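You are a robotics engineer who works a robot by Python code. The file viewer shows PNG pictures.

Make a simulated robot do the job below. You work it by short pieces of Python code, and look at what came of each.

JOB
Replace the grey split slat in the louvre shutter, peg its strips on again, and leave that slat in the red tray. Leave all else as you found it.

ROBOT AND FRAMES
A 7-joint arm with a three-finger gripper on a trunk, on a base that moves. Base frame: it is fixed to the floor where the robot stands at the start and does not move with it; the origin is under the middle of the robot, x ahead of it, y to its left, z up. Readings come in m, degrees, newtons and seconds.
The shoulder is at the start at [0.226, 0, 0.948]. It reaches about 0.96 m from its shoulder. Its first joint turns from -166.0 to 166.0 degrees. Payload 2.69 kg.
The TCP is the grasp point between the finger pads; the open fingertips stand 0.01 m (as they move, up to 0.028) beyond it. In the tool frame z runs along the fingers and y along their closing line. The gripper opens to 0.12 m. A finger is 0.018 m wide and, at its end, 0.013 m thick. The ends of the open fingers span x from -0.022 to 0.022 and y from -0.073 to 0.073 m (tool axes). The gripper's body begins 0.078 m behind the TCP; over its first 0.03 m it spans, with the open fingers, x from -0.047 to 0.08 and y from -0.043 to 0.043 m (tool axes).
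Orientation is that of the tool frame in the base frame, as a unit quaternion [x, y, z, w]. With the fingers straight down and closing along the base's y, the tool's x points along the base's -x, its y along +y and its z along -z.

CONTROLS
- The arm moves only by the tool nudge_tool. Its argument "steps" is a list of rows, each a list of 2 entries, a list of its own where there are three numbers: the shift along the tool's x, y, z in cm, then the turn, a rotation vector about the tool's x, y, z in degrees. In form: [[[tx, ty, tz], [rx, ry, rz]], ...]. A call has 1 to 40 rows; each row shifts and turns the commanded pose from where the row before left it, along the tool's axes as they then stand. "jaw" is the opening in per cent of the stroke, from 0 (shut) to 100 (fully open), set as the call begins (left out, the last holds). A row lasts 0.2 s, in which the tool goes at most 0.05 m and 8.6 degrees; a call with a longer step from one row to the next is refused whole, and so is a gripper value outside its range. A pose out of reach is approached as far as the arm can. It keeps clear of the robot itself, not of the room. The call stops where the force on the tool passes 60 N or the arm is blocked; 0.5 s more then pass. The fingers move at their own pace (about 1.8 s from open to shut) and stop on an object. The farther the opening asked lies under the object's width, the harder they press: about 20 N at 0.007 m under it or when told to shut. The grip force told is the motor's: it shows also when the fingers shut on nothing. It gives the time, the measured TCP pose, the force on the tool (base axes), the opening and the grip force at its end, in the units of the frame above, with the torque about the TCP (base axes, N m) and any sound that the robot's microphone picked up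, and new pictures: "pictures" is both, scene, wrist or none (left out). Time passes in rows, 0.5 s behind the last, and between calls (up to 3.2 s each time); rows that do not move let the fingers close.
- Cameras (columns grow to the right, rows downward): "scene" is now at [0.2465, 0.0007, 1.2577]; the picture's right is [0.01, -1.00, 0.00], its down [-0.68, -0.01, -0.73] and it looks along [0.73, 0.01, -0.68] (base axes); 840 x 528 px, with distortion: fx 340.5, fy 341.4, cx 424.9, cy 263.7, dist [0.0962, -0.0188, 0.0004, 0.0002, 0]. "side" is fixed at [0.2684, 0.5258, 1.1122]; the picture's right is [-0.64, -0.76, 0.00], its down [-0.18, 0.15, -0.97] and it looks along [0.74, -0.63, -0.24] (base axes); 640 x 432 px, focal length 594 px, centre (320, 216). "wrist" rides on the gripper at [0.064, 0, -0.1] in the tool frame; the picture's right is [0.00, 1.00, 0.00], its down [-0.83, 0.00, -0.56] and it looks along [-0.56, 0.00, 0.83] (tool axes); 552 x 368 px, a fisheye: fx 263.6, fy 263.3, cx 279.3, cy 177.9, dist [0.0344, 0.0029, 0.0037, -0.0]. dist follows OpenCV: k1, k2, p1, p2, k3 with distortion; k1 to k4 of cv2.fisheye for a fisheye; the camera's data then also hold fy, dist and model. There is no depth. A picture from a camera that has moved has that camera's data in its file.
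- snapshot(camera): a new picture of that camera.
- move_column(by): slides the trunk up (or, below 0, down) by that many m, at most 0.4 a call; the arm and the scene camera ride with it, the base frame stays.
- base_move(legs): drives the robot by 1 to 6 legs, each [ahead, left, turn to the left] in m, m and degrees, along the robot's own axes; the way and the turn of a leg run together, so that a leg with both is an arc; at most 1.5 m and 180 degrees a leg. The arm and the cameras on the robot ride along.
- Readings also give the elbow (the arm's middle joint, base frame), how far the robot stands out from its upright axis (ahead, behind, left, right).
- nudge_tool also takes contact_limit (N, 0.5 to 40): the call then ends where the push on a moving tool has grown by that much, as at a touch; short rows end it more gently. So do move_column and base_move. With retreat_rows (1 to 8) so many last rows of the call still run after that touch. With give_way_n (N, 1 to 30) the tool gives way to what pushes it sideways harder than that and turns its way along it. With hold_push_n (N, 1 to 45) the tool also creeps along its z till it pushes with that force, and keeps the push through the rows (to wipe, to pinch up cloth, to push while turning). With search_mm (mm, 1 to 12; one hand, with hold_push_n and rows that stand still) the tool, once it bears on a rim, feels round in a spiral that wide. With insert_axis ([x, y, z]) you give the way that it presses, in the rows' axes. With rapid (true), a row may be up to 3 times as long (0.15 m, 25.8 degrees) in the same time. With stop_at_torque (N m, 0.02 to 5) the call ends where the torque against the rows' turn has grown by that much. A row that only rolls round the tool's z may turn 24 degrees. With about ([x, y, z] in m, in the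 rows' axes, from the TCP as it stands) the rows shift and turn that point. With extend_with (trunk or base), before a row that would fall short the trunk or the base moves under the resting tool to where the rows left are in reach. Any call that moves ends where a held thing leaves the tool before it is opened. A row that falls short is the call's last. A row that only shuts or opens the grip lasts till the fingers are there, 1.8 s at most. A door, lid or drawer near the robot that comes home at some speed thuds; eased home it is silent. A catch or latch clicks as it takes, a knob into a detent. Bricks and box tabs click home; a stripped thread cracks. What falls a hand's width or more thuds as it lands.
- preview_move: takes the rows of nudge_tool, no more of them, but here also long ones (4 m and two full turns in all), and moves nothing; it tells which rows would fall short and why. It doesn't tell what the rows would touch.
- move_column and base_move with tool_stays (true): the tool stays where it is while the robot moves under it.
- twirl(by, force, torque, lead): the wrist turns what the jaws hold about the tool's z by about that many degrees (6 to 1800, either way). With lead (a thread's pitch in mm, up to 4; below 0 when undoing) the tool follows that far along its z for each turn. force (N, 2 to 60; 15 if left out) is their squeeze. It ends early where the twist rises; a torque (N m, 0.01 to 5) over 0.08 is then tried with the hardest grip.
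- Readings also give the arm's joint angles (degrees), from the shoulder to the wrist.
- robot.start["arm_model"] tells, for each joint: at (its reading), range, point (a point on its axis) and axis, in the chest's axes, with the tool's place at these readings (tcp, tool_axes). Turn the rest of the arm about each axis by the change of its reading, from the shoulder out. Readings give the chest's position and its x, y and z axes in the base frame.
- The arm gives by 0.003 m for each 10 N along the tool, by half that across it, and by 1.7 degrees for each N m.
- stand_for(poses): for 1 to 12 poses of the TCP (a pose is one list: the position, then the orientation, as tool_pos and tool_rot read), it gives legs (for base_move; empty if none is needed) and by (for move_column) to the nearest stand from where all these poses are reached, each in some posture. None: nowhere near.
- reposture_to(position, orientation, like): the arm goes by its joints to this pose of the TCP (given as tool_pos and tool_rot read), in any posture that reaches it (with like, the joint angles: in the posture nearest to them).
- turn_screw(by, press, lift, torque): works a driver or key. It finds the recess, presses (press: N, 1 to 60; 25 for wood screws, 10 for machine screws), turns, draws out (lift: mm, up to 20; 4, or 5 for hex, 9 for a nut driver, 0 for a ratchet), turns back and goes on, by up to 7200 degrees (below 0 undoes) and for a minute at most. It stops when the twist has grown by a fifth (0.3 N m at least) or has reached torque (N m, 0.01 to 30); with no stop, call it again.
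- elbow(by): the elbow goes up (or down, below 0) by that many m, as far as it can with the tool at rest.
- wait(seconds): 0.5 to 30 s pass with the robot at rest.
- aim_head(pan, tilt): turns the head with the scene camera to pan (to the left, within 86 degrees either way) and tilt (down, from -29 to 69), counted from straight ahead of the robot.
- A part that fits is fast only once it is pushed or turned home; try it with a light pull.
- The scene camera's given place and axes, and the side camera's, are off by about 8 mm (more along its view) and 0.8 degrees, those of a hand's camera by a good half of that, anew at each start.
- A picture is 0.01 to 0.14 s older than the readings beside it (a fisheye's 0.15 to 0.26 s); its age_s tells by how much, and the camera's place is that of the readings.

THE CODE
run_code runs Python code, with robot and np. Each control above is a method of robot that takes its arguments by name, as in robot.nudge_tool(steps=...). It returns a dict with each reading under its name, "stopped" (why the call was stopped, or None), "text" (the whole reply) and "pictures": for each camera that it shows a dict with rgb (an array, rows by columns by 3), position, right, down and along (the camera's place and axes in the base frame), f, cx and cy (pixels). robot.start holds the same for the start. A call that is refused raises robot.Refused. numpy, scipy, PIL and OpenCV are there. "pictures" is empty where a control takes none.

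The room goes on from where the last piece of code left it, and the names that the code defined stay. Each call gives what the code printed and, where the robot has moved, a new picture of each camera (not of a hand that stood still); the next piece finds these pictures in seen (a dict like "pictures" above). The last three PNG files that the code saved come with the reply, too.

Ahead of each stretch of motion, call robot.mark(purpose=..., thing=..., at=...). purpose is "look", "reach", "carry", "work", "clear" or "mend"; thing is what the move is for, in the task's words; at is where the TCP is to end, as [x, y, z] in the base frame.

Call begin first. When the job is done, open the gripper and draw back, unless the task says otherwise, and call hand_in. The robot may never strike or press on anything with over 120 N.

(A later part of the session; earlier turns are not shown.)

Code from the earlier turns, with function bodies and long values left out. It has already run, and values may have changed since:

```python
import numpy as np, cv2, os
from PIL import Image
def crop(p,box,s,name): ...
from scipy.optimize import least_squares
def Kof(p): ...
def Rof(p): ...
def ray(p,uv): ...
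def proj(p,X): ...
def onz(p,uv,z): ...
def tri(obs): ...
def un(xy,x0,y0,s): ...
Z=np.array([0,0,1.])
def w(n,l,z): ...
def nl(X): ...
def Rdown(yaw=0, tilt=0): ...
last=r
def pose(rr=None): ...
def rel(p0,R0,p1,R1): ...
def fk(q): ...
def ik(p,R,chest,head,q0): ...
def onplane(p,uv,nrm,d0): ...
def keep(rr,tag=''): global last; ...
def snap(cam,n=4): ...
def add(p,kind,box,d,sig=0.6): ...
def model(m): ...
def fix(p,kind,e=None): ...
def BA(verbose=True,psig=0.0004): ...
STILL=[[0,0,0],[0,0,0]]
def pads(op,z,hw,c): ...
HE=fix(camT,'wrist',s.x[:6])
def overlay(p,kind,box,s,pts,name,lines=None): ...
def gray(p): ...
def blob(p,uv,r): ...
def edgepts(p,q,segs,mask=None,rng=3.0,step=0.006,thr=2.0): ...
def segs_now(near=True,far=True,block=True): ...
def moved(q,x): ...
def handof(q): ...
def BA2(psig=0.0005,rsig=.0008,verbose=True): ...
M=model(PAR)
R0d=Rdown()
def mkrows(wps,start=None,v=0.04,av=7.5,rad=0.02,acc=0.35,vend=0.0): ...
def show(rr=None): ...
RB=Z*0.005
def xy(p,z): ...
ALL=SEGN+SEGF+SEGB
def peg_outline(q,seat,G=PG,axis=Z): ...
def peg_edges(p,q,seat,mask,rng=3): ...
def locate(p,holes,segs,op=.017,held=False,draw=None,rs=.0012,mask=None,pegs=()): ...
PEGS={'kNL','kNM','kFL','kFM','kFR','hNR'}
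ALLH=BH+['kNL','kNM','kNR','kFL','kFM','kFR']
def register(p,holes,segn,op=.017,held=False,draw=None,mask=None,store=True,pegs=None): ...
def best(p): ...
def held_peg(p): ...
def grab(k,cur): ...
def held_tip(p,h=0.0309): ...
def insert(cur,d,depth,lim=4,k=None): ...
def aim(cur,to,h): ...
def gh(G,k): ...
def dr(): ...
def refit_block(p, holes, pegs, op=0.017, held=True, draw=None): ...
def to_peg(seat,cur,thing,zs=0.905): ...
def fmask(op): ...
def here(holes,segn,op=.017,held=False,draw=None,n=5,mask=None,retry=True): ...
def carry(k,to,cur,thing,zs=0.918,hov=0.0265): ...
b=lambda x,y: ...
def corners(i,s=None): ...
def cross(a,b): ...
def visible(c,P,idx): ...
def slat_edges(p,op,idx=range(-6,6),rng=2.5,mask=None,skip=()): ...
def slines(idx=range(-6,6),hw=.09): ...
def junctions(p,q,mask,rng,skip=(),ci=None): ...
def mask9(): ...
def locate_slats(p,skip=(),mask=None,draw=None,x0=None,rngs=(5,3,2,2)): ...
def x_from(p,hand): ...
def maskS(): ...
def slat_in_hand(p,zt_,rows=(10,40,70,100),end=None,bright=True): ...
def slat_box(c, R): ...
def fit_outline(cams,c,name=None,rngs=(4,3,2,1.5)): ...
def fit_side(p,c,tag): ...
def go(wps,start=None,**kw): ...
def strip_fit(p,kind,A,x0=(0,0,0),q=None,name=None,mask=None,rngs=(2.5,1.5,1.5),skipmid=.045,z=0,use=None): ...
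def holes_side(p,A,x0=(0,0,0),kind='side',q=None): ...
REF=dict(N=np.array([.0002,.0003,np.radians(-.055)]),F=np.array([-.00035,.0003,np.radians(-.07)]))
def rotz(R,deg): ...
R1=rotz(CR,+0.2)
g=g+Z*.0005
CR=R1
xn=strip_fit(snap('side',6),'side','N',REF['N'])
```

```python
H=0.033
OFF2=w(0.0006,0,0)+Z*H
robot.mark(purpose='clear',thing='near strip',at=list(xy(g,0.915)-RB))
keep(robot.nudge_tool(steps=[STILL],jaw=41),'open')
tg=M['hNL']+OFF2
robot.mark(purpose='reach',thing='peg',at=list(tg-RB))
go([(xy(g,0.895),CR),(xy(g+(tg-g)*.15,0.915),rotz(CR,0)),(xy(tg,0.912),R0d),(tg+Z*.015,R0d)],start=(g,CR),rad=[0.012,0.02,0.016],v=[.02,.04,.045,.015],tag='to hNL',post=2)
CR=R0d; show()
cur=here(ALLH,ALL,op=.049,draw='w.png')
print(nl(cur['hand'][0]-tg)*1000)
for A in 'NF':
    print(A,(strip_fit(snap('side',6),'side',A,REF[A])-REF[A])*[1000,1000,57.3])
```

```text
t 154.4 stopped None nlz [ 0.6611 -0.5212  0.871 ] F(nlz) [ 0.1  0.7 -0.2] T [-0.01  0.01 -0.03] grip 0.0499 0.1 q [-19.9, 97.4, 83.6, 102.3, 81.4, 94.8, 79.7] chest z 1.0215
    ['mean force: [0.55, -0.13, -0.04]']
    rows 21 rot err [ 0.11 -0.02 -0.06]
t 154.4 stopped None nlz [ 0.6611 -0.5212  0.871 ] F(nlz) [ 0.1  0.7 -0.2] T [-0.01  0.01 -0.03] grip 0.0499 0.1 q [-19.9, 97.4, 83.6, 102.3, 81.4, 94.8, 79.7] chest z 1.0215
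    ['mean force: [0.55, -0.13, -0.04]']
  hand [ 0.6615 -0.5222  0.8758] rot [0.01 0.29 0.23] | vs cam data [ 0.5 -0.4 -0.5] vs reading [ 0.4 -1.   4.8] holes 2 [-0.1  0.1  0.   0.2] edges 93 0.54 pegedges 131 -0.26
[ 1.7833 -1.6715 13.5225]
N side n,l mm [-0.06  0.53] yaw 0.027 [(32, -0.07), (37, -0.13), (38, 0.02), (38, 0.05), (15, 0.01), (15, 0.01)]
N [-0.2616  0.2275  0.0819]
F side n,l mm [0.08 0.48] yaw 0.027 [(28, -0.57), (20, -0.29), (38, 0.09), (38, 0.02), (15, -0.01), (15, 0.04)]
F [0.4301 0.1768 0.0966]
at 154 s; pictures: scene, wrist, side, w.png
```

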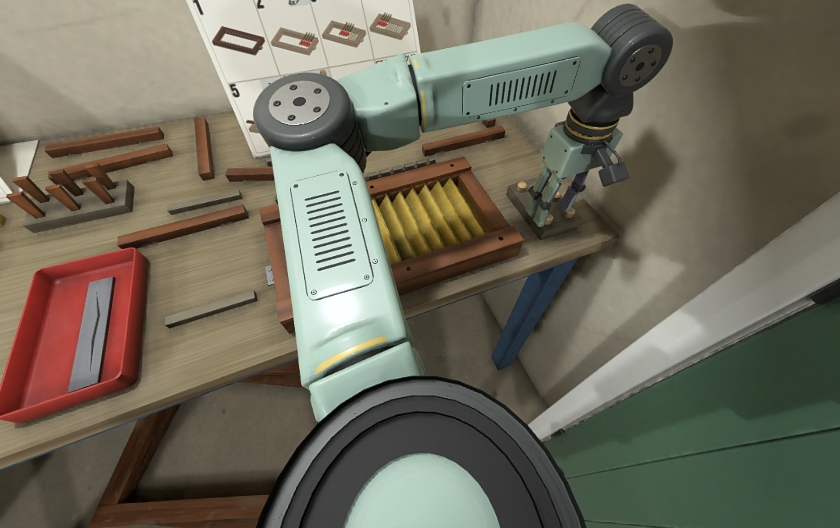

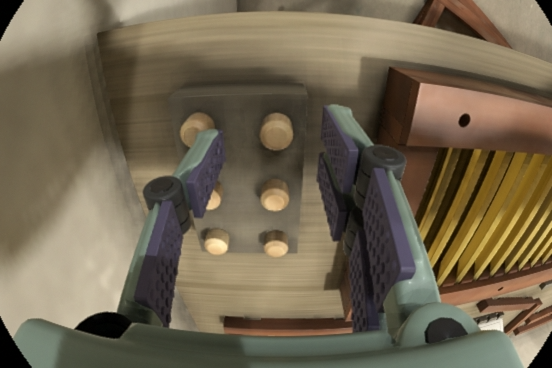

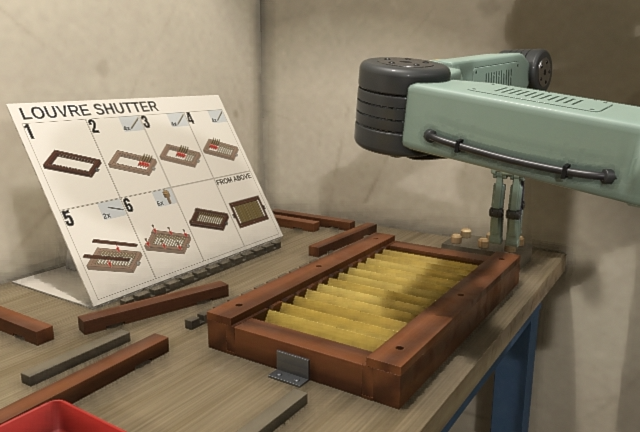

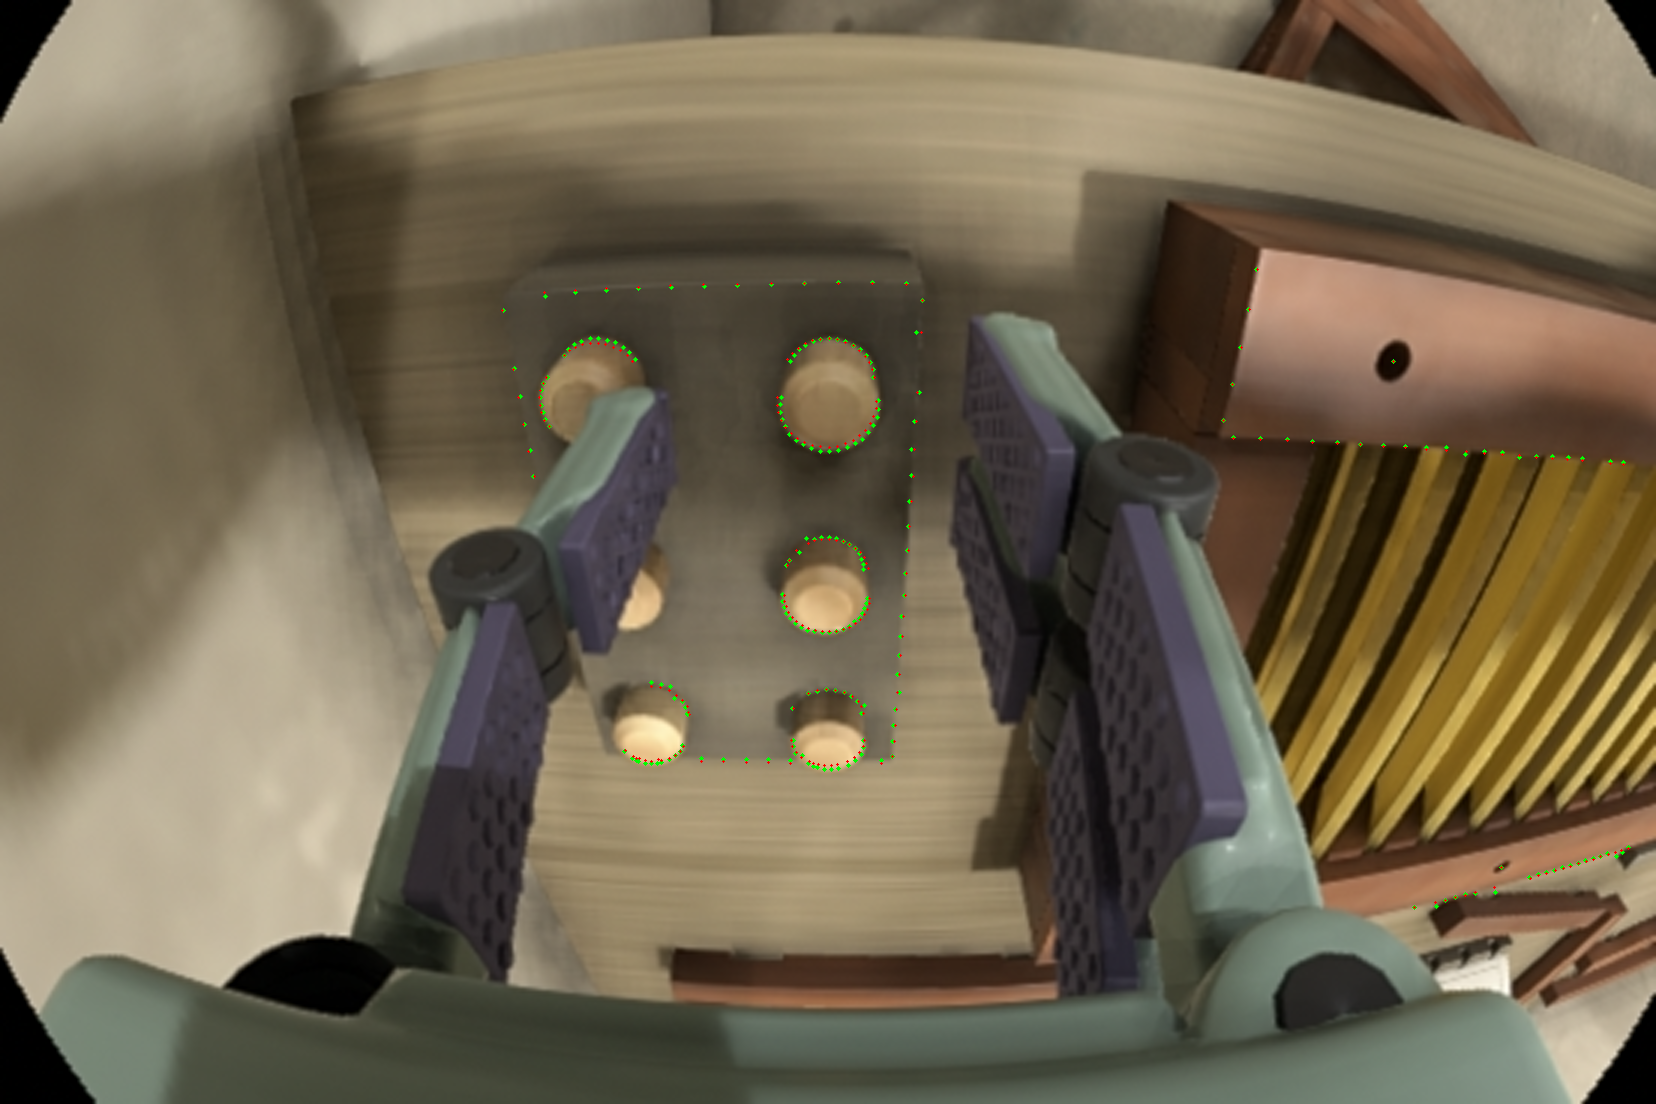

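```python
def held_peg(p,h=None):
    h=h or H
    pt=dict(p);pt.update(position=HE['position']*[-1,1,-1],right=HE['right']*[-1,1,-1],down=HE['down']*[-1,1,-1],along=HE['along']*[-1,1,-1])
    x=np.array([-.001,0.])
    for it in range(3):
        seat=np.r_[x,-h];E=[e for e in peg_edges(p,pt,seat,None,rng=(4,2.5,2)[it])]
        s=least_squares(lambda d:((proj(pt,[e[0]+np.r_[d,0] for e in E])-[e[1] for e in E])*[e[2] for e in E]).sum(1),[0,0],x_scale=.001,loss='soft_l1',f_scale=.5);x=x+s.x
    return x
def gh(G,k): return .6*(G['hand'][0][2]-M[k][2])+.4*H
def aim(cur,to,h):
    tip=held_tip(cur,h);hd=held_peg(cur,h)
    t=hd if tip is None or np.linalg.norm(tip-hd)>.002 else .7*tip+.3*hd
    d=nl(M[to]-cur['hand'][0])[:2]-t
    print('  head',hd*1000,'tip',None if tip is None else tip*1000,'correction',d*1000,'height',(cur['hand'][0][2]-M[to][2]-h)*1000)
    return w(d[0],d[1],0),cur['hand'][0][2]-M[to][2]-h
def grab(k,cur,**kw):
    tg=M[k]+OFF2;st=best(cur)
    go([(tg+Z*.007,CR),(tg,CR)],start=st,rad=.003,v=.008,tag='down '+k,contact_limit=5,**kw)
    keep(robot.nudge_tool(steps=[STILL],jaw=0),'grip');show()
    PEGS.discard(k)
    p=here([h for h in ALLH if h!=k],ALL,held=True);p['peg']=held_peg(p)
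    print('  hand-seat',nl(p['hand'][0]-M[k])*1000,'peg in hand',p['peg']*1000)
    return p
def carry(k,to,cur,thing,zs=0.921,hov=0.0265):
    st=best(cur);tg=M[to]-w(cur['peg'][0],cur['peg'][1],0)+Z*H
    robot.mark(purpose='carry',thing=thing,at=list(tg-RB))
    go([(st[0]+Z*.015,CR),(xy(st[0],zs-.004),CR),(xy(tg,zs+.002),CR),(tg+Z*hov,CR)],start=st,rad=[0,.02,.014],v=[.012,.03,.045,.012],tag='carry '+thing,post=2)
    p=here([h for h in ALLH if h!=to],ALL,held=True,draw='w.png');p['peg']=held_peg(p)
    return p
G=grab('hNL',cur,jaw=27,pre=1); h=gh(G,'hNL'); print(h)
assert .016<last['grip_width']<.019
```

```text
t 156.3 stopped None nlz [ 0.6566 -0.5198  0.8569] F(nlz) [0.4 1.  0.1] T [ 0.02 -0.02 -0.01] grip 0.0324 0.0 q [-20.4, 95.5, 84.2, 103.6, 83.3, 94.4, 79.0] chest z 1.0229
    rows 6 rot err [ 0.11 -0.02 -0.06]
t 157.3 stopped None nlz [ 0.6566 -0.5202  0.8569] F(nlz) [ 0.5 -1.5  1.2] T [-0.06  0.01  0.  ] grip 0.0174 19.8 q [-20.4, 95.5, 84.2, 103.6, 83.3, 94.3, 79.0] chest z 1.0229
    ['mean force: [0.51, -0.98, 0.17]']
  hand [ 0.6599 -0.5196  0.8618] rot [-0.21  0.19  0.23] | vs cam data [ 0.7  1.5 -0.4] vs reading [3.3 0.6 4.9] holes 2 [-0.1  0.   0.4  0.2] edges 64 0.43 pegedges 98 -0.27
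  hand-seat [ 0.7911  0.8757 32.5343] peg in hand [ 0.3979 -0.1199]
0.032720556876036935
at 157 s; pictures: scene, wrist, side
```

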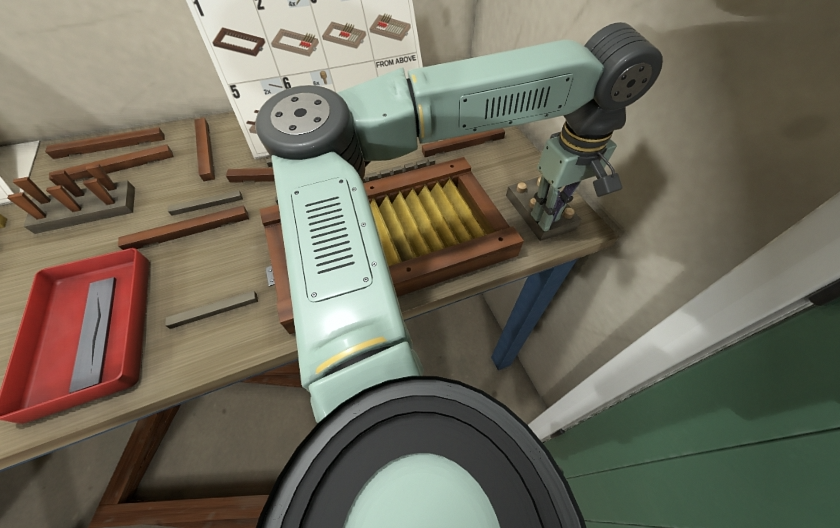

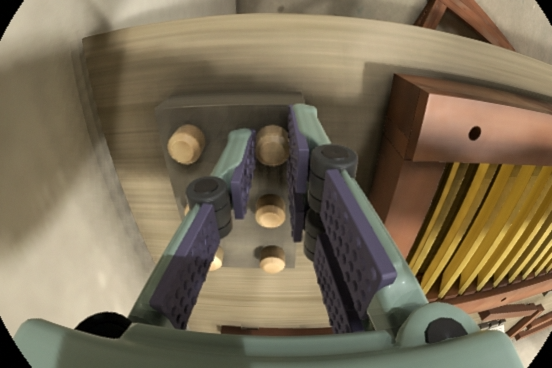

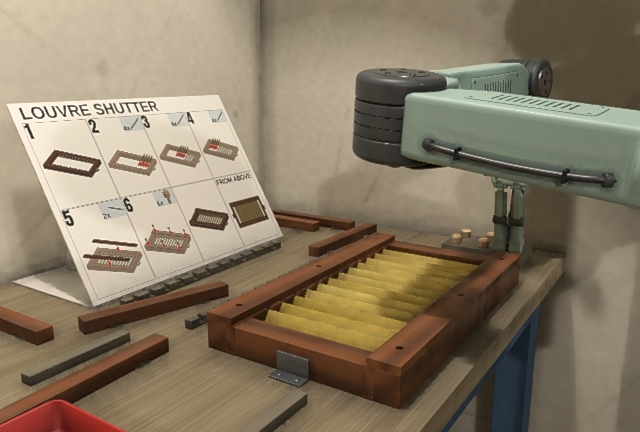

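```python
cur=carry('hNL','kNM',G,'peg'); d,dep=aim(cur,'kNM',h)
crop(cur,(220,70,330,200),7,'c.png')
```

```text
t 160.2 stopped None nlz [ 0.6388 -0.2436  0.9028] F(nlz) [-0.4 -0.2 -0.1] T [ 0.    0.   -0.01] grip 0.0174 20.4 q [-68.2, 98.4, 71.8, 134.7, 71.2, 96.8, 93.9] chest z 1.0208
    ['mean force: [0.27, 0.36, 0.08]']
    rows 14 rot err [ 0.11 -0.02 -0.06]
  hand [ 0.6398 -0.2442  0.9086] rot [0.02 0.34 0.18] | vs cam data [-0.7 -0.2 -0.6] vs reading [ 1.  -0.6  5.8] holes 5 [-0.1  0.1  0.   0.2 -0.2 -0.3  0.1  0.1 -0.2  0.2] edges 134 0.31 pegedges 55 -0.38
  head [-0.1614 -0.007 ] tip [-0.7162 -0.4613] correction [2.7638 1.2947] height 28.54699516128166
at 160 s; pictures: scene, wrist, side, w.png, c.png
```

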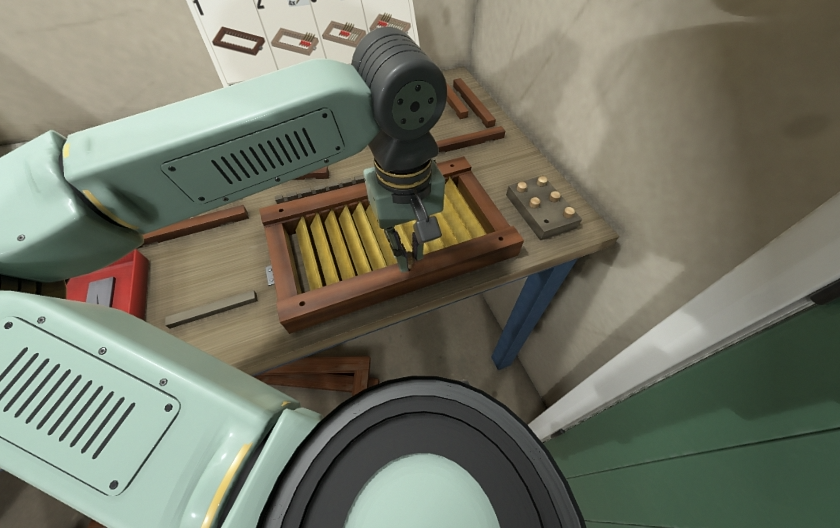

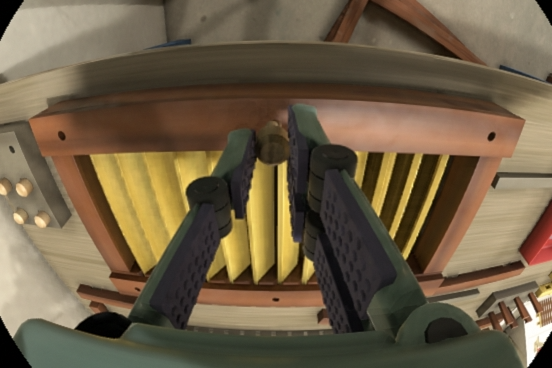

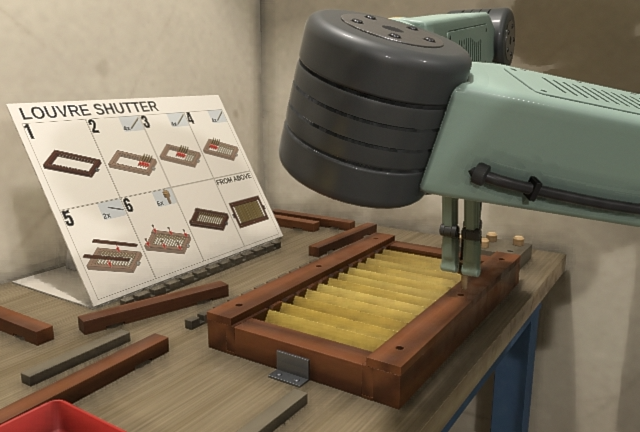

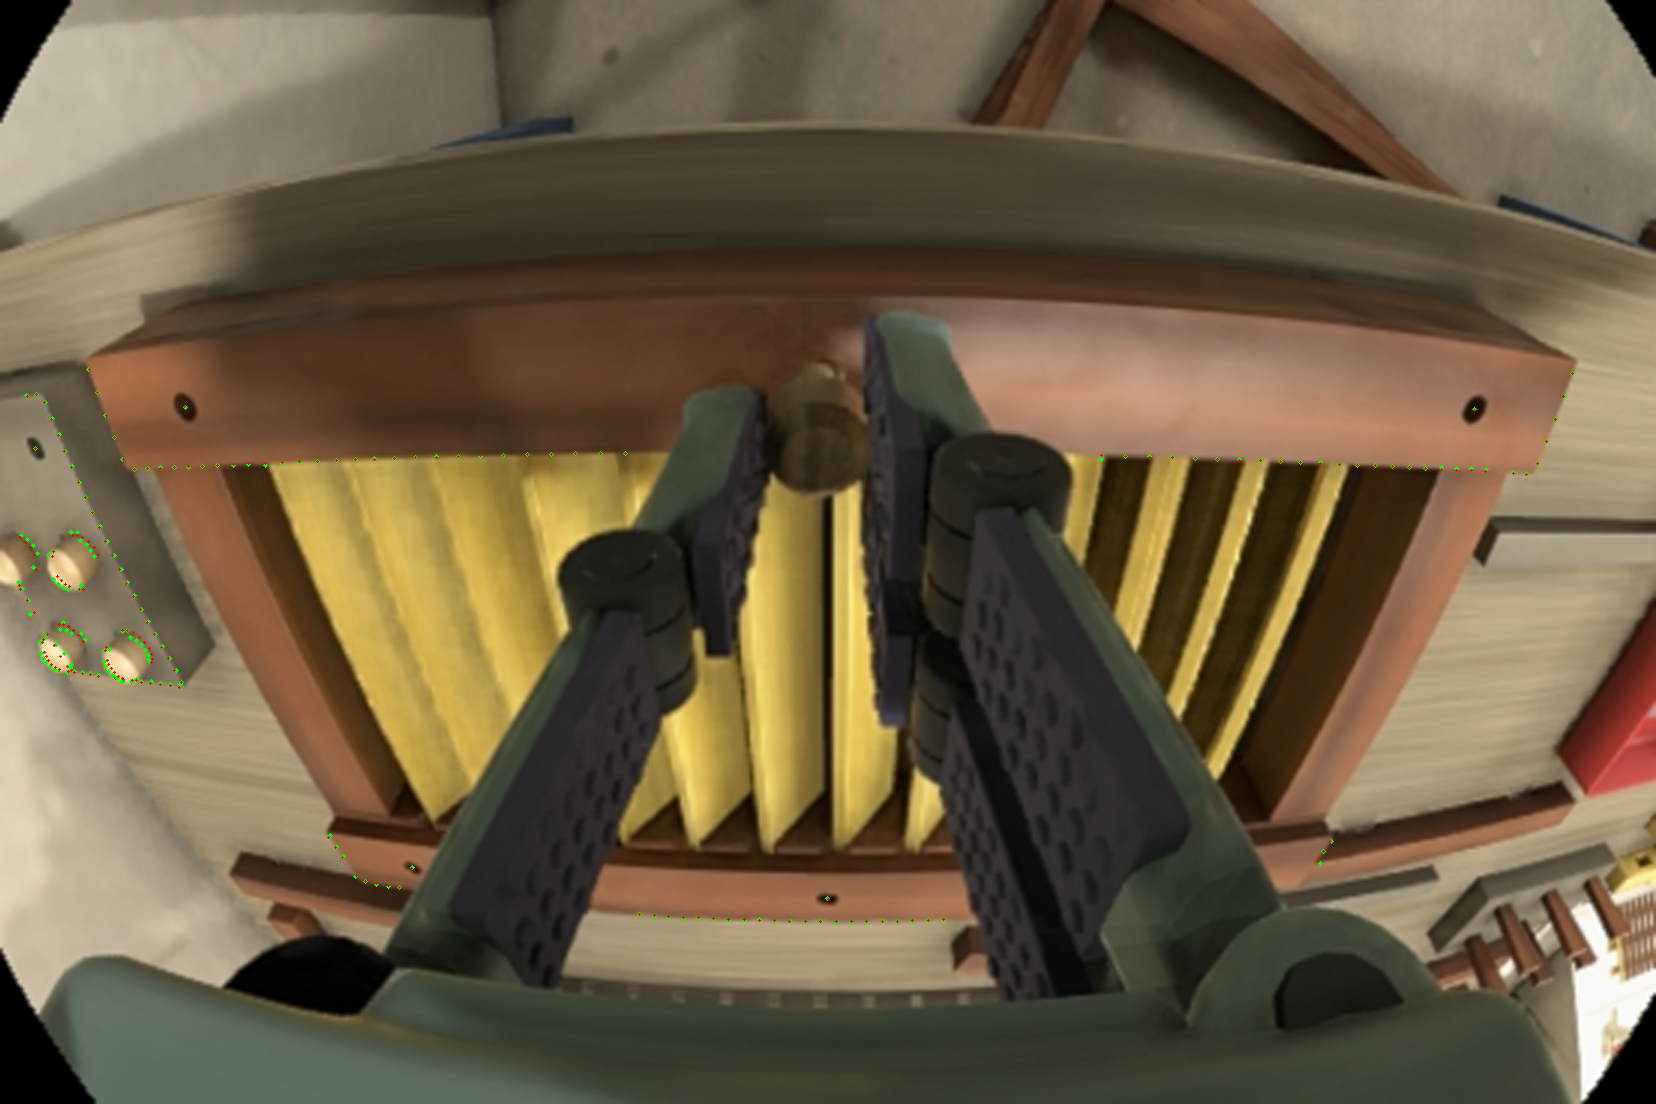

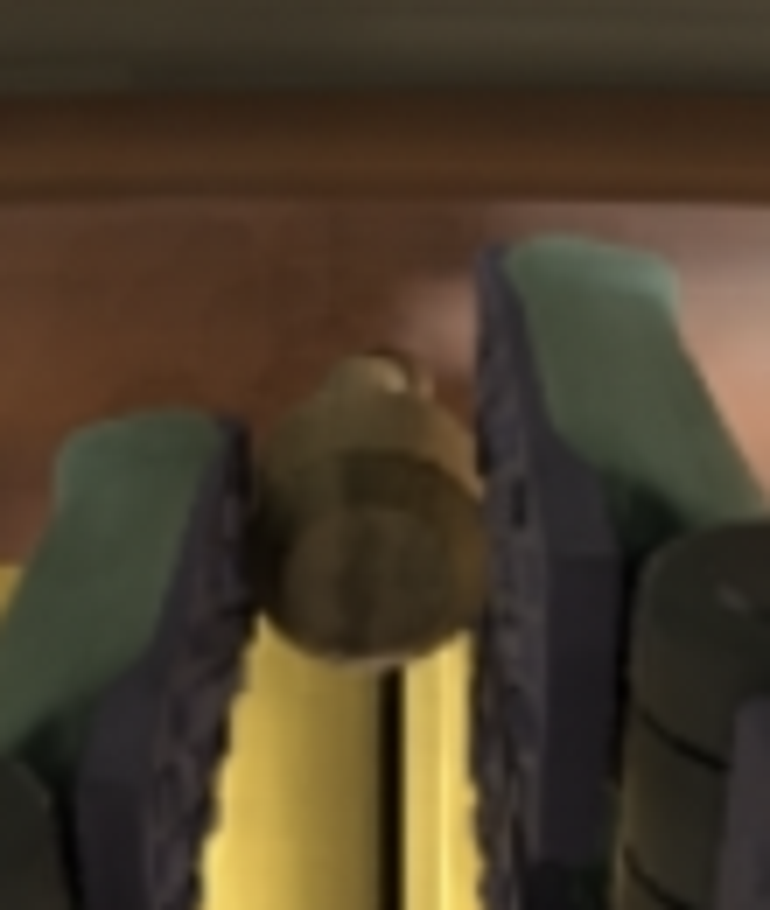

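```python
s=snap('side',8); sf=fix(s,'side')
hp=cur['hand'][0]; tipw=hp+w(-.0005,-.0003,0)-Z*(h+.021)
print(proj(sf,M['kNM']),proj(sf,tipw),proj(sf,tipw+Z*.01))
crop(s,(435,255,495,310),14,'c.png')
```

```text
[460.1605 294.4431] [463.0427 288.6739] [463.5084 280.8241]
at 160 s; pictures: c.png
```

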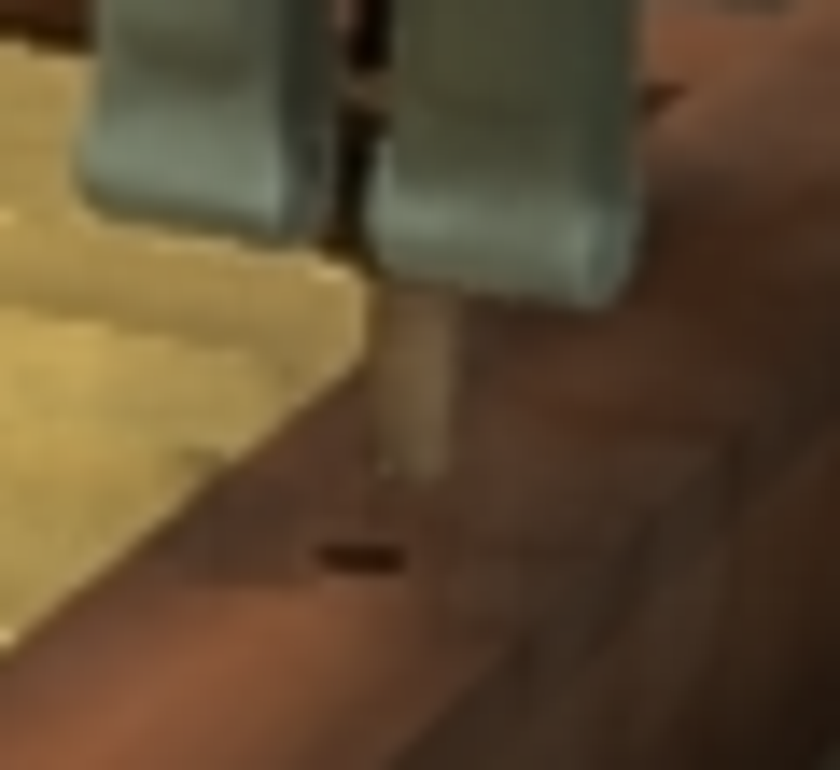

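```python
def near(cur,to,d,dep,h,gain=.85,rest=0.0228):
    st=best(cur);a=st[0]+d*gain-Z*(dep-rest)
    go([(a,CR)],start=st,v=0.005,tag='near',post=2,contact_limit=4)
    p=here([x for x in ALLH if x!=to],ALL,held=True);p['peg']=held_peg(p,h)
    return p
def sidecheck(cur,to,h,name='c.png'):
    s=snap('side',8); sf=fix(s,'side');u=proj(sf,M[to]);tipw=cur['hand'][0]+w(cur['peg'][0],cur['peg'][1],0)-Z*(h+.021)
    b=(int(u[0])-25,int(u[1])-35,int(u[0])+25,int(u[1])+15)
    overlay(s,'side',b,14,[M[to],tipw,tipw+Z*.005,tipw+Z*.01],name)
cur=near(cur,'kNM',d+w(.0003,.0001,0),dep,h); d,dep=aim(cur,'kNM',h); sidecheck(cur,'kNM',h)
crop(cur,(230,90,320,180),8,'c2.png')
```

```text
t 161.6 stopped None nlz [ 0.6416 -0.2418  0.8983] F(nlz) [0.5 1.1 0.2] T [-0.02 -0.02  0.  ] grip 0.0174 19.8 q [-68.3, 97.9, 72.8, 134.7, 72.2, 96.5, 94.3] chest z 1.0208
    ['mean force: [0.12, -0.05, 0.45]']
    rows 6 rot err [ 0.11 -0.02 -0.06]
  hand [ 0.6429 -0.2433  0.9023] rot [-0.01  0.28  0.19] | vs cam data [-0.4  0.6  0.3] vs reading [ 1.3 -1.5  4. ] holes 4 [ 0.1  0.  -0.4 -0.2  0.3  0.1 -0.3 -0.1] edges 134 0.3 pegedges 52 -0.57
  head [-0.0986 -0.0816] tip [-0.5896 -0.1858] correction [-0.4587  0.2577] height 22.26407943330154
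at 162 s; pictures: scene, wrist, side, c.png, c2.png
```

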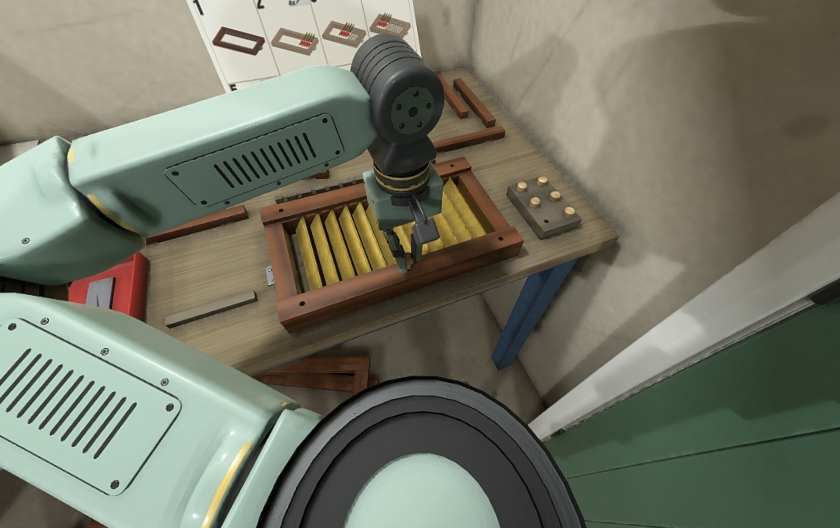

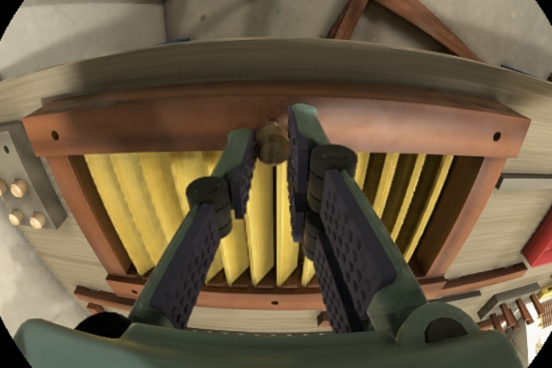

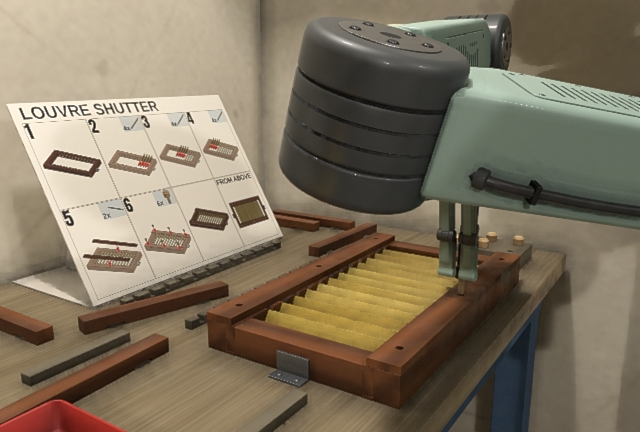

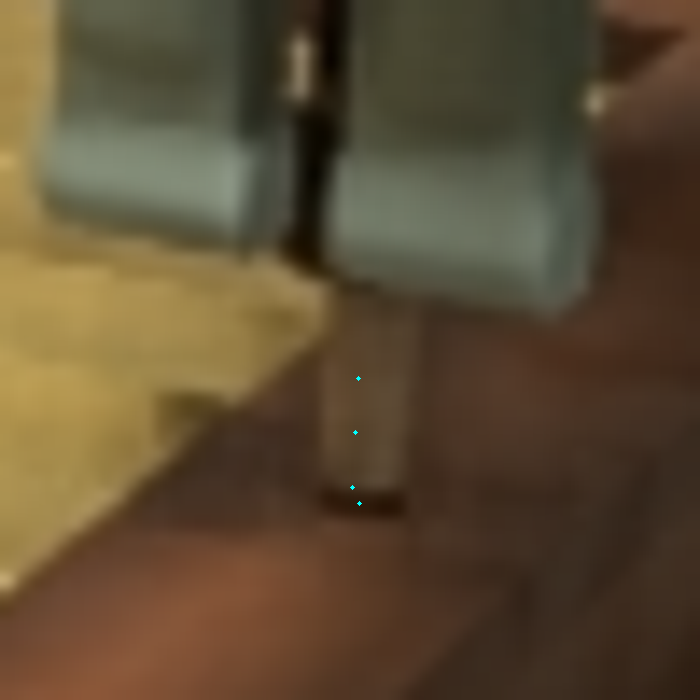

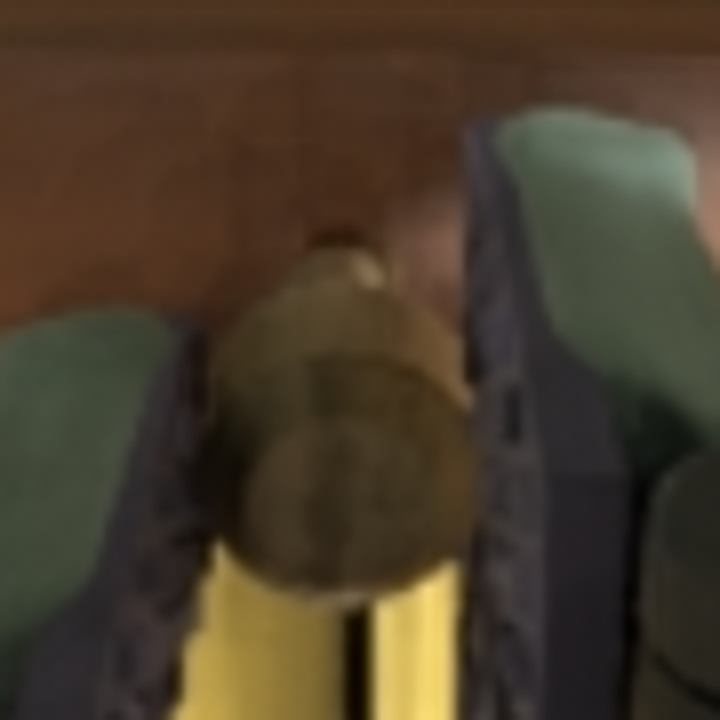

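```python
def state(to,h):
    p=here([x for x in ALLH if x!=to],ALL,held=True);p['peg']=held_peg(p,h)
    print('  hand-seat',nl(p['hand'][0]-M[to])*1000-[0,0,h*1000],'peg in hand',p['peg']*1000)
    return p
st=best(cur); a=st[0]+d*.3
robot.mark(purpose='work',thing='peg',at=list(a-Z*dep-RB))
go([(a-Z*.002,CR),(a-Z*dep,CR)],start=st,rad=.001,v=.004,tag='insert',contact_limit=10,post=2)
cur=state('kNM',h); sidecheck(cur,'kNM',h)
print(last['text'])
```

```text
t 163.9 stopped stopped in row 9: the force on the tool changed by as much as was asked; the commanded pose now lies on the row's line, as far along as the tool got nlz [ 0.6426 -0.2423  0.8803] F(nlz) [-0.9 -1.3 -0.7] T [-0.04 -0.01  0.04] grip 0.0174 20.0 q [-68.5, 96.7, 75.3, 135.5, 74.8, 95.4, 94.3] chest z 1.0207
    ["stopped in row 9: the force on the tool changed by as much as was asked; the commanded pose now lies on the row's line, as far along as the tool got"]
    rows 11 rot err [ 0.    0.   -0.06]
  hand [ 0.6435 -0.243   0.8851] rot [-0.1   0.26  0.2 ] | vs cam data [0.9 0.1 0.6] vs reading [ 0.9 -0.7  4.8] holes 4 [ 0.   0.  -0.5 -0.2  0.1  0.1 -0.1  0. ] edges 118 0.23 pegedges 41 -0.3
  hand-seat [1.4629 0.1704 5.0112] peg in hand [-0.4241  0.087 ]
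t: 163.9
tool_pos: [0.6855, -0.0415, 0.8803]
tool_rot: [-0.149, 0.989, 0.0, 0.0]
force: [-0.5, -1.5, -0.7]
torque: [-0.04, -0.02, 0.04]
grip_width: 0.0174
grasp_force: 20.0
joint angles: [-68.5, 96.7, 75.3, 135.5, 74.8, 95.4, 94.3]
elbow: [0.521, 0.2789, 1.0708]
joints allow a turn about the tool's z of: [80.0, -150.0]
trunk travel left (down, up): [-0.599, 0.014]
robot x, y, heading: [0.1358, -0.0386, 0.1]
stands out: [0.6, 0.306, 0.381, 0.306]
chest position: [0.261, -0.0396, 1.0207]
chest axes: [[1.0, 0.0, 0.0], [0.0, 1.0, 0.0001], [0.0, -0.0001, 1.0]]
head pan, tilt: [-5.0, 55.1]
stopped in row 9: the force on the tool changed by as much as was asked; the commanded pose now lies on the row's line, as far along as the tool got
at 164 s; pictures: scene, wrist, side, c.png
```

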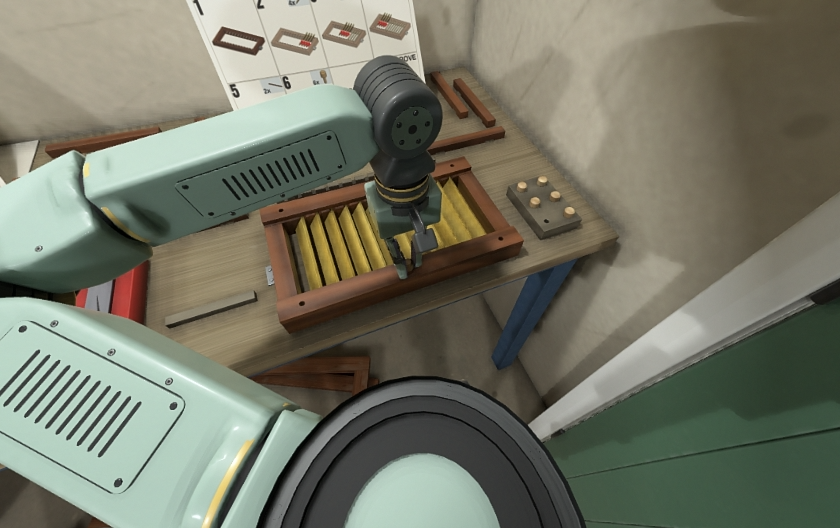

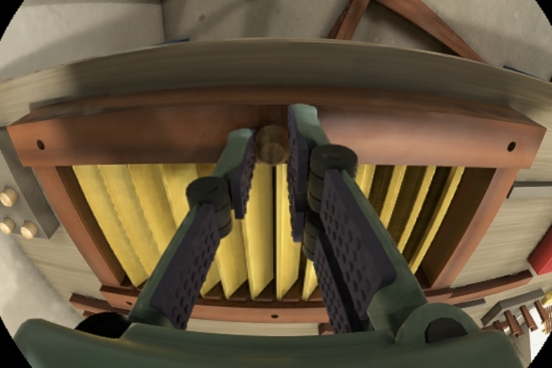

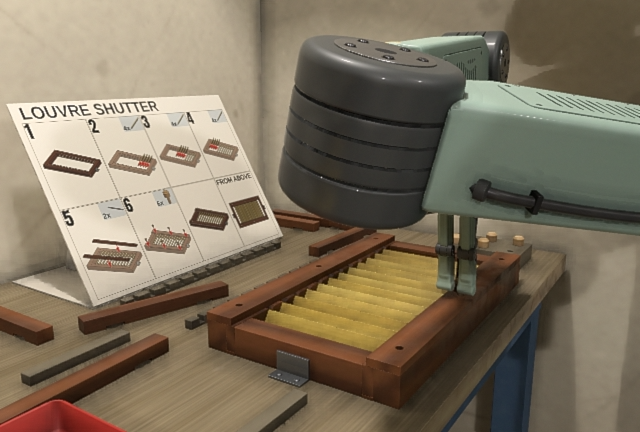

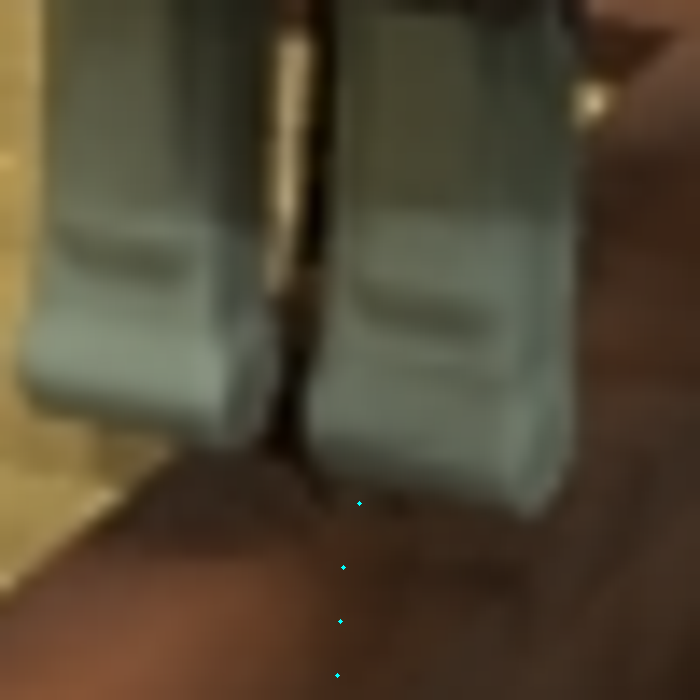

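```python
st=best(cur); a=st[0]+w(-.0005,0,0)
go([(a-Z*.003,CR),(a-Z*.015,CR)],start=st,rad=.001,v=.003,tag='press',contact_limit=30,post=2)
print(last['text'])
cur=state('kNM',h); sidecheck(cur,'kNM',h)
print('N',(strip_fit(snap('side',6),'side','N',REF['N'])-REF['N'])*[1000,1000,57.3])
```

```text
t 166.1 stopped None nlz [ 0.6404 -0.2421  0.8727] F(nlz) [-0.3 -3.8 15.7] T [-0.1   0.04 -0.03] grip 0.0165 19.7 q [-68.7, 96.0, 76.5, 136.1, 76.2, 94.7, 94.2] chest z 1.022
    ['mean force: [0.35, -3.45, 15.72]', 'heard: snap']
    rows 10 rot err [-0.15 -0.21 -0.06]
t: 166.1
tool_pos: [0.6834, -0.0419, 0.8727]
tool_rot: [-0.149, 0.989, -0.001, 0.002]
force: [0.8, -3.7, 15.7]
mean force: [0.35, -3.45, 15.72]
torque: [-0.11, 0.01, -0.03]
grip_width: 0.0165
grasp_force: 19.7
joint angles: [-68.7, 96.0, 76.5, 136.1, 76.2, 94.7, 94.2]
elbow: [0.5234, 0.2795, 1.0691]
joints allow a turn about the tool's z of: [80.0, -180.0]
trunk travel left (down, up): [-0.599, 0.014]
robot x, y, heading: [0.1358, -0.0386, 0.1]
stands out: [0.599, 0.306, 0.382, 0.306]
chest position: [0.2596, -0.0393, 1.022]
chest axes: [[1.0, 0.0, 0.0009], [0.0, 1.0, 0.0002], [-0.0009, -0.0002, 1.0]]
head pan, tilt: [-5.0, 55.1]
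heard: snap
  hand [ 0.6425 -0.2431  0.8774] rot [-0.38  0.13  0.15] | vs cam data [ 0.6 -0.3  0.1] vs reading [ 2.1 -1.   4.7] holes 3 [-0.1  0.  -0.4 -0.3  0.2  0.3] edges 89 0.29 pegedges 31 0.11
  hand-seat [ 0.5057  0.0962 -2.6693] peg in hand [0.9805 0.245 ]
N side n,l mm [0.19 0.66] yaw -0.003 [(21, -0.25), (38, -0.07), (32, 0.08), (36, 0.06), (15, 0.01), (13, -0.05)]
N [-0.0085  0.36    0.0521]
at 166 s; pictures: scene, wrist, side, c.png
```

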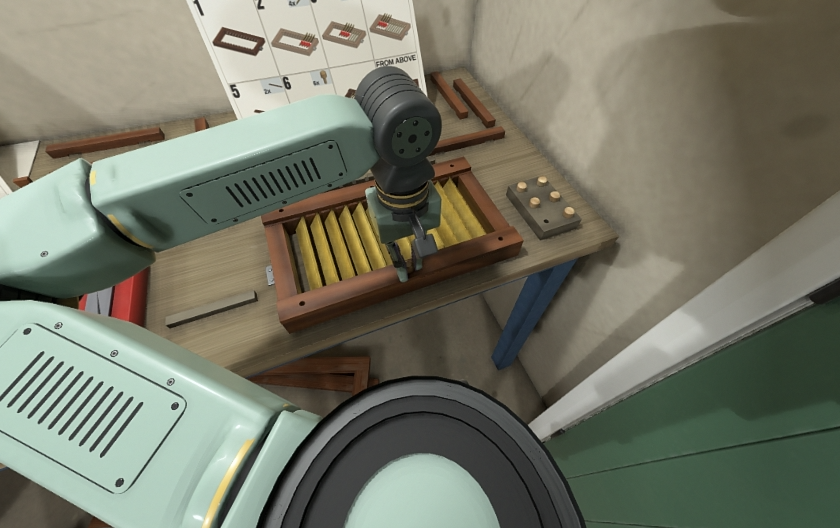

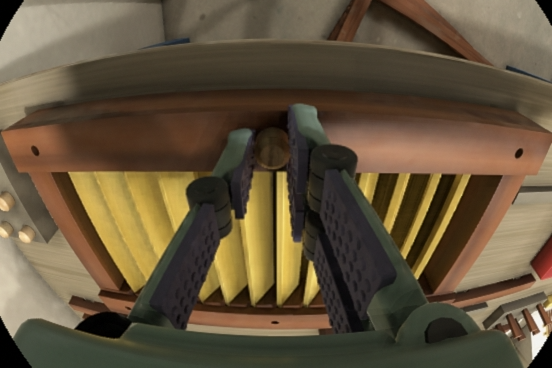

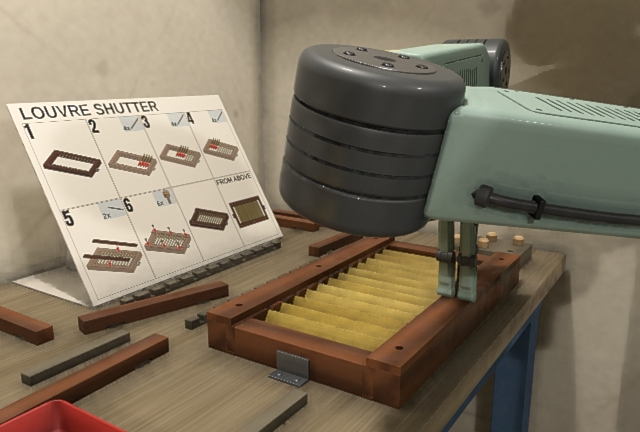

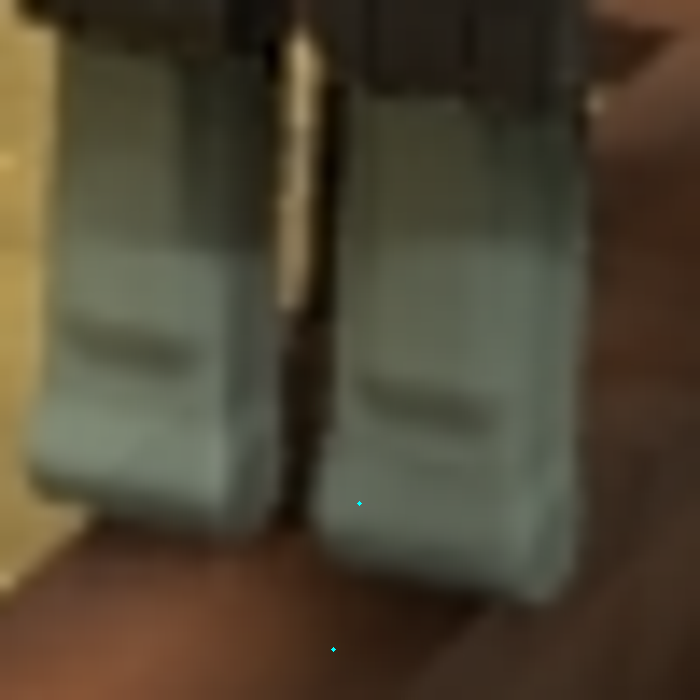

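```python
c0=a-Z*.015
go([(c0+Z*.009,CR)],start=(c0,CR),v=.005,tag='pull check',post=2)
cur=state('kNM',h)
```

```text
t 167.6 stopped None nlz [ 0.6407 -0.2424  0.8727] F(nlz) [-1.  -0.6 -6.7] T [-0.05 -0.   -0.04] grip 0.0165 20.1 q [-68.5, 96.2, 76.5, 136.0, 75.9, 94.8, 94.0] chest z 1.0212
    ['mean force: [0.37, -0.33, -6.98]']
    rows 7 rot err [ 0.11 -0.02 -0.06]
  hand [ 0.6426 -0.2436  0.8771] rot [-0.05  0.26  0.21] | vs cam data [-0.6  0.3  0.8] vs reading [ 2.  -1.2  4.4] holes 3 [-0.1  0.1 -0.4 -0.3  0.2  0.1] edges 87 0.33 pegedges 31 0.03
  hand-seat [ 0.6434 -0.3504 -2.9029] peg in hand [1.0263 0.2982]
at 168 s; pictures: scene, wrist, side
```

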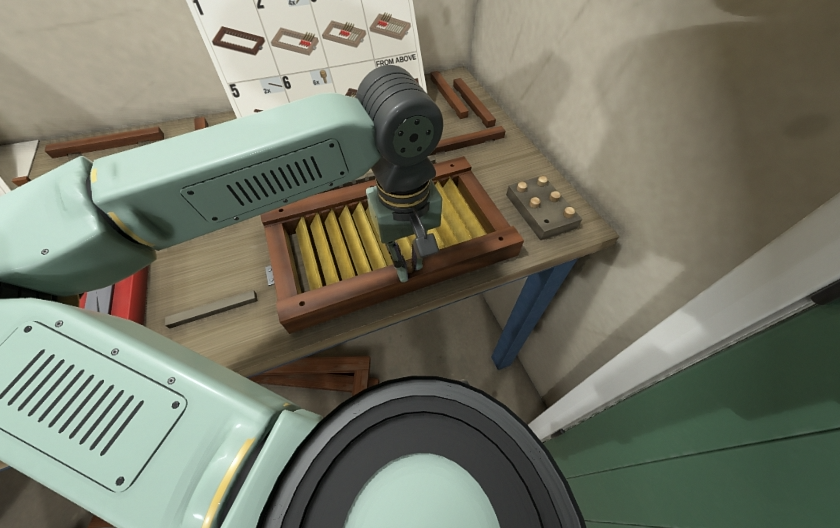

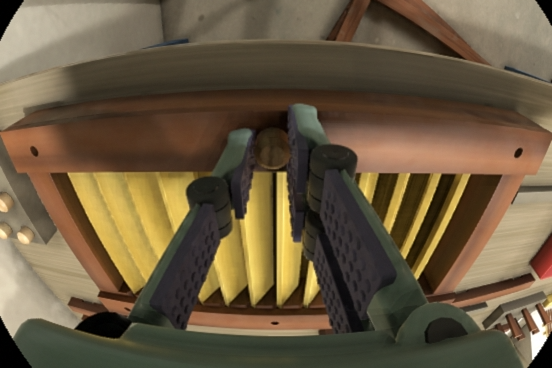

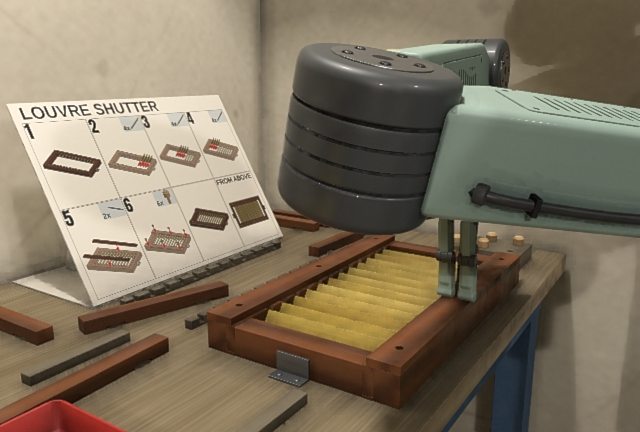

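```python
def to_peg(k,c,thing='peg',zs=0.912):
    tg=M[k]+OFF2
    robot.mark(purpose='clear',thing='peg',at=list(c-RB))
    keep(robot.nudge_tool(steps=[STILL],jaw=27),'open')
    robot.mark(purpose='reach',thing=thing,at=list(tg-RB))
    go([(xy(c,zs),CR),(xy(tg,zs-.004),CR),(tg+Z*0.012,CR)],start=(c,CR),rad=[0.018,0.016],v=[.03,.045,.015],tag='to '+k,post=2)
    p=here(ALLH,ALL,op=.032,draw='w.png');print('  off',nl(p['hand'][0]-tg)*1000)
    return p
def pegview(k,name='c.png',r=25):
    s=snap('side',8);u=proj(fix(s,'side'),M[k]);b=(int(u[0])-r,int(u[1])-r-5,int(u[0])+r,int(u[1])+r-10)
    ims=[np.array(Image.fromarray(x).crop(b).resize(((b[2]-b[0])*10,(b[3]-b[1])*10),Image.BICUBIC)) for x in (SIDE0,s['rgb'])]
    Image.fromarray(np.hstack(ims)).save(name)
for nm in ['D','D3','S3','REFD']:
    v=globals()[nm]; print(nm,type(v),list(v.keys())[:8] if isinstance(v,dict) else '')
PEGS.add('kNM')
cur=to_peg('hNR',c0+Z*.009)
```

```text
D <class 'dict'> ['position', 'right', 'down', 'along', 'f', 'cx', 'cy', 'age_s']
D3 <class 'dict'> ['position', 'right', 'down', 'along', 'f', 'cx', 'cy', 'age_s']
S3 <class 'dict'> ['position', 'right', 'down', 'along', 'f', 'cx', 'cy', 'fy']
REFD <class 'dict'> ['position', 'right', 'down', 'along', 'f', 'cx', 'cy', 'age_s']
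t 171.9 stopped None nlz [ 0.6578 -0.5635  0.8685] F(nlz) [-0.3 -0.9 -0.6] T [ 0.02 -0.02  0.  ] grip 0.0319 0.0 q [-13.5, 101.7, 88.7, 95.4, 78.2, 90.3, 80.8] chest z 1.0213
    ['mean force: [0.16, 0.01, 0.01]']
    rows 15 rot err [ 0.11 -0.02 -0.06]
  hand [ 0.6603 -0.5646  0.8735] rot [-0.02  0.28  0.34] | vs cam data [ 1.9 -0.3 -0.9] vs reading [ 2.5 -1.1  5. ] holes 2 [ 0.  -0.  -0.   0.3] edges 77 0.51 pegedges 96 -0.49
  off [ 0.5646  1.0272 11.2636]
at 172 s; pictures: scene, wrist, side, w.png
```

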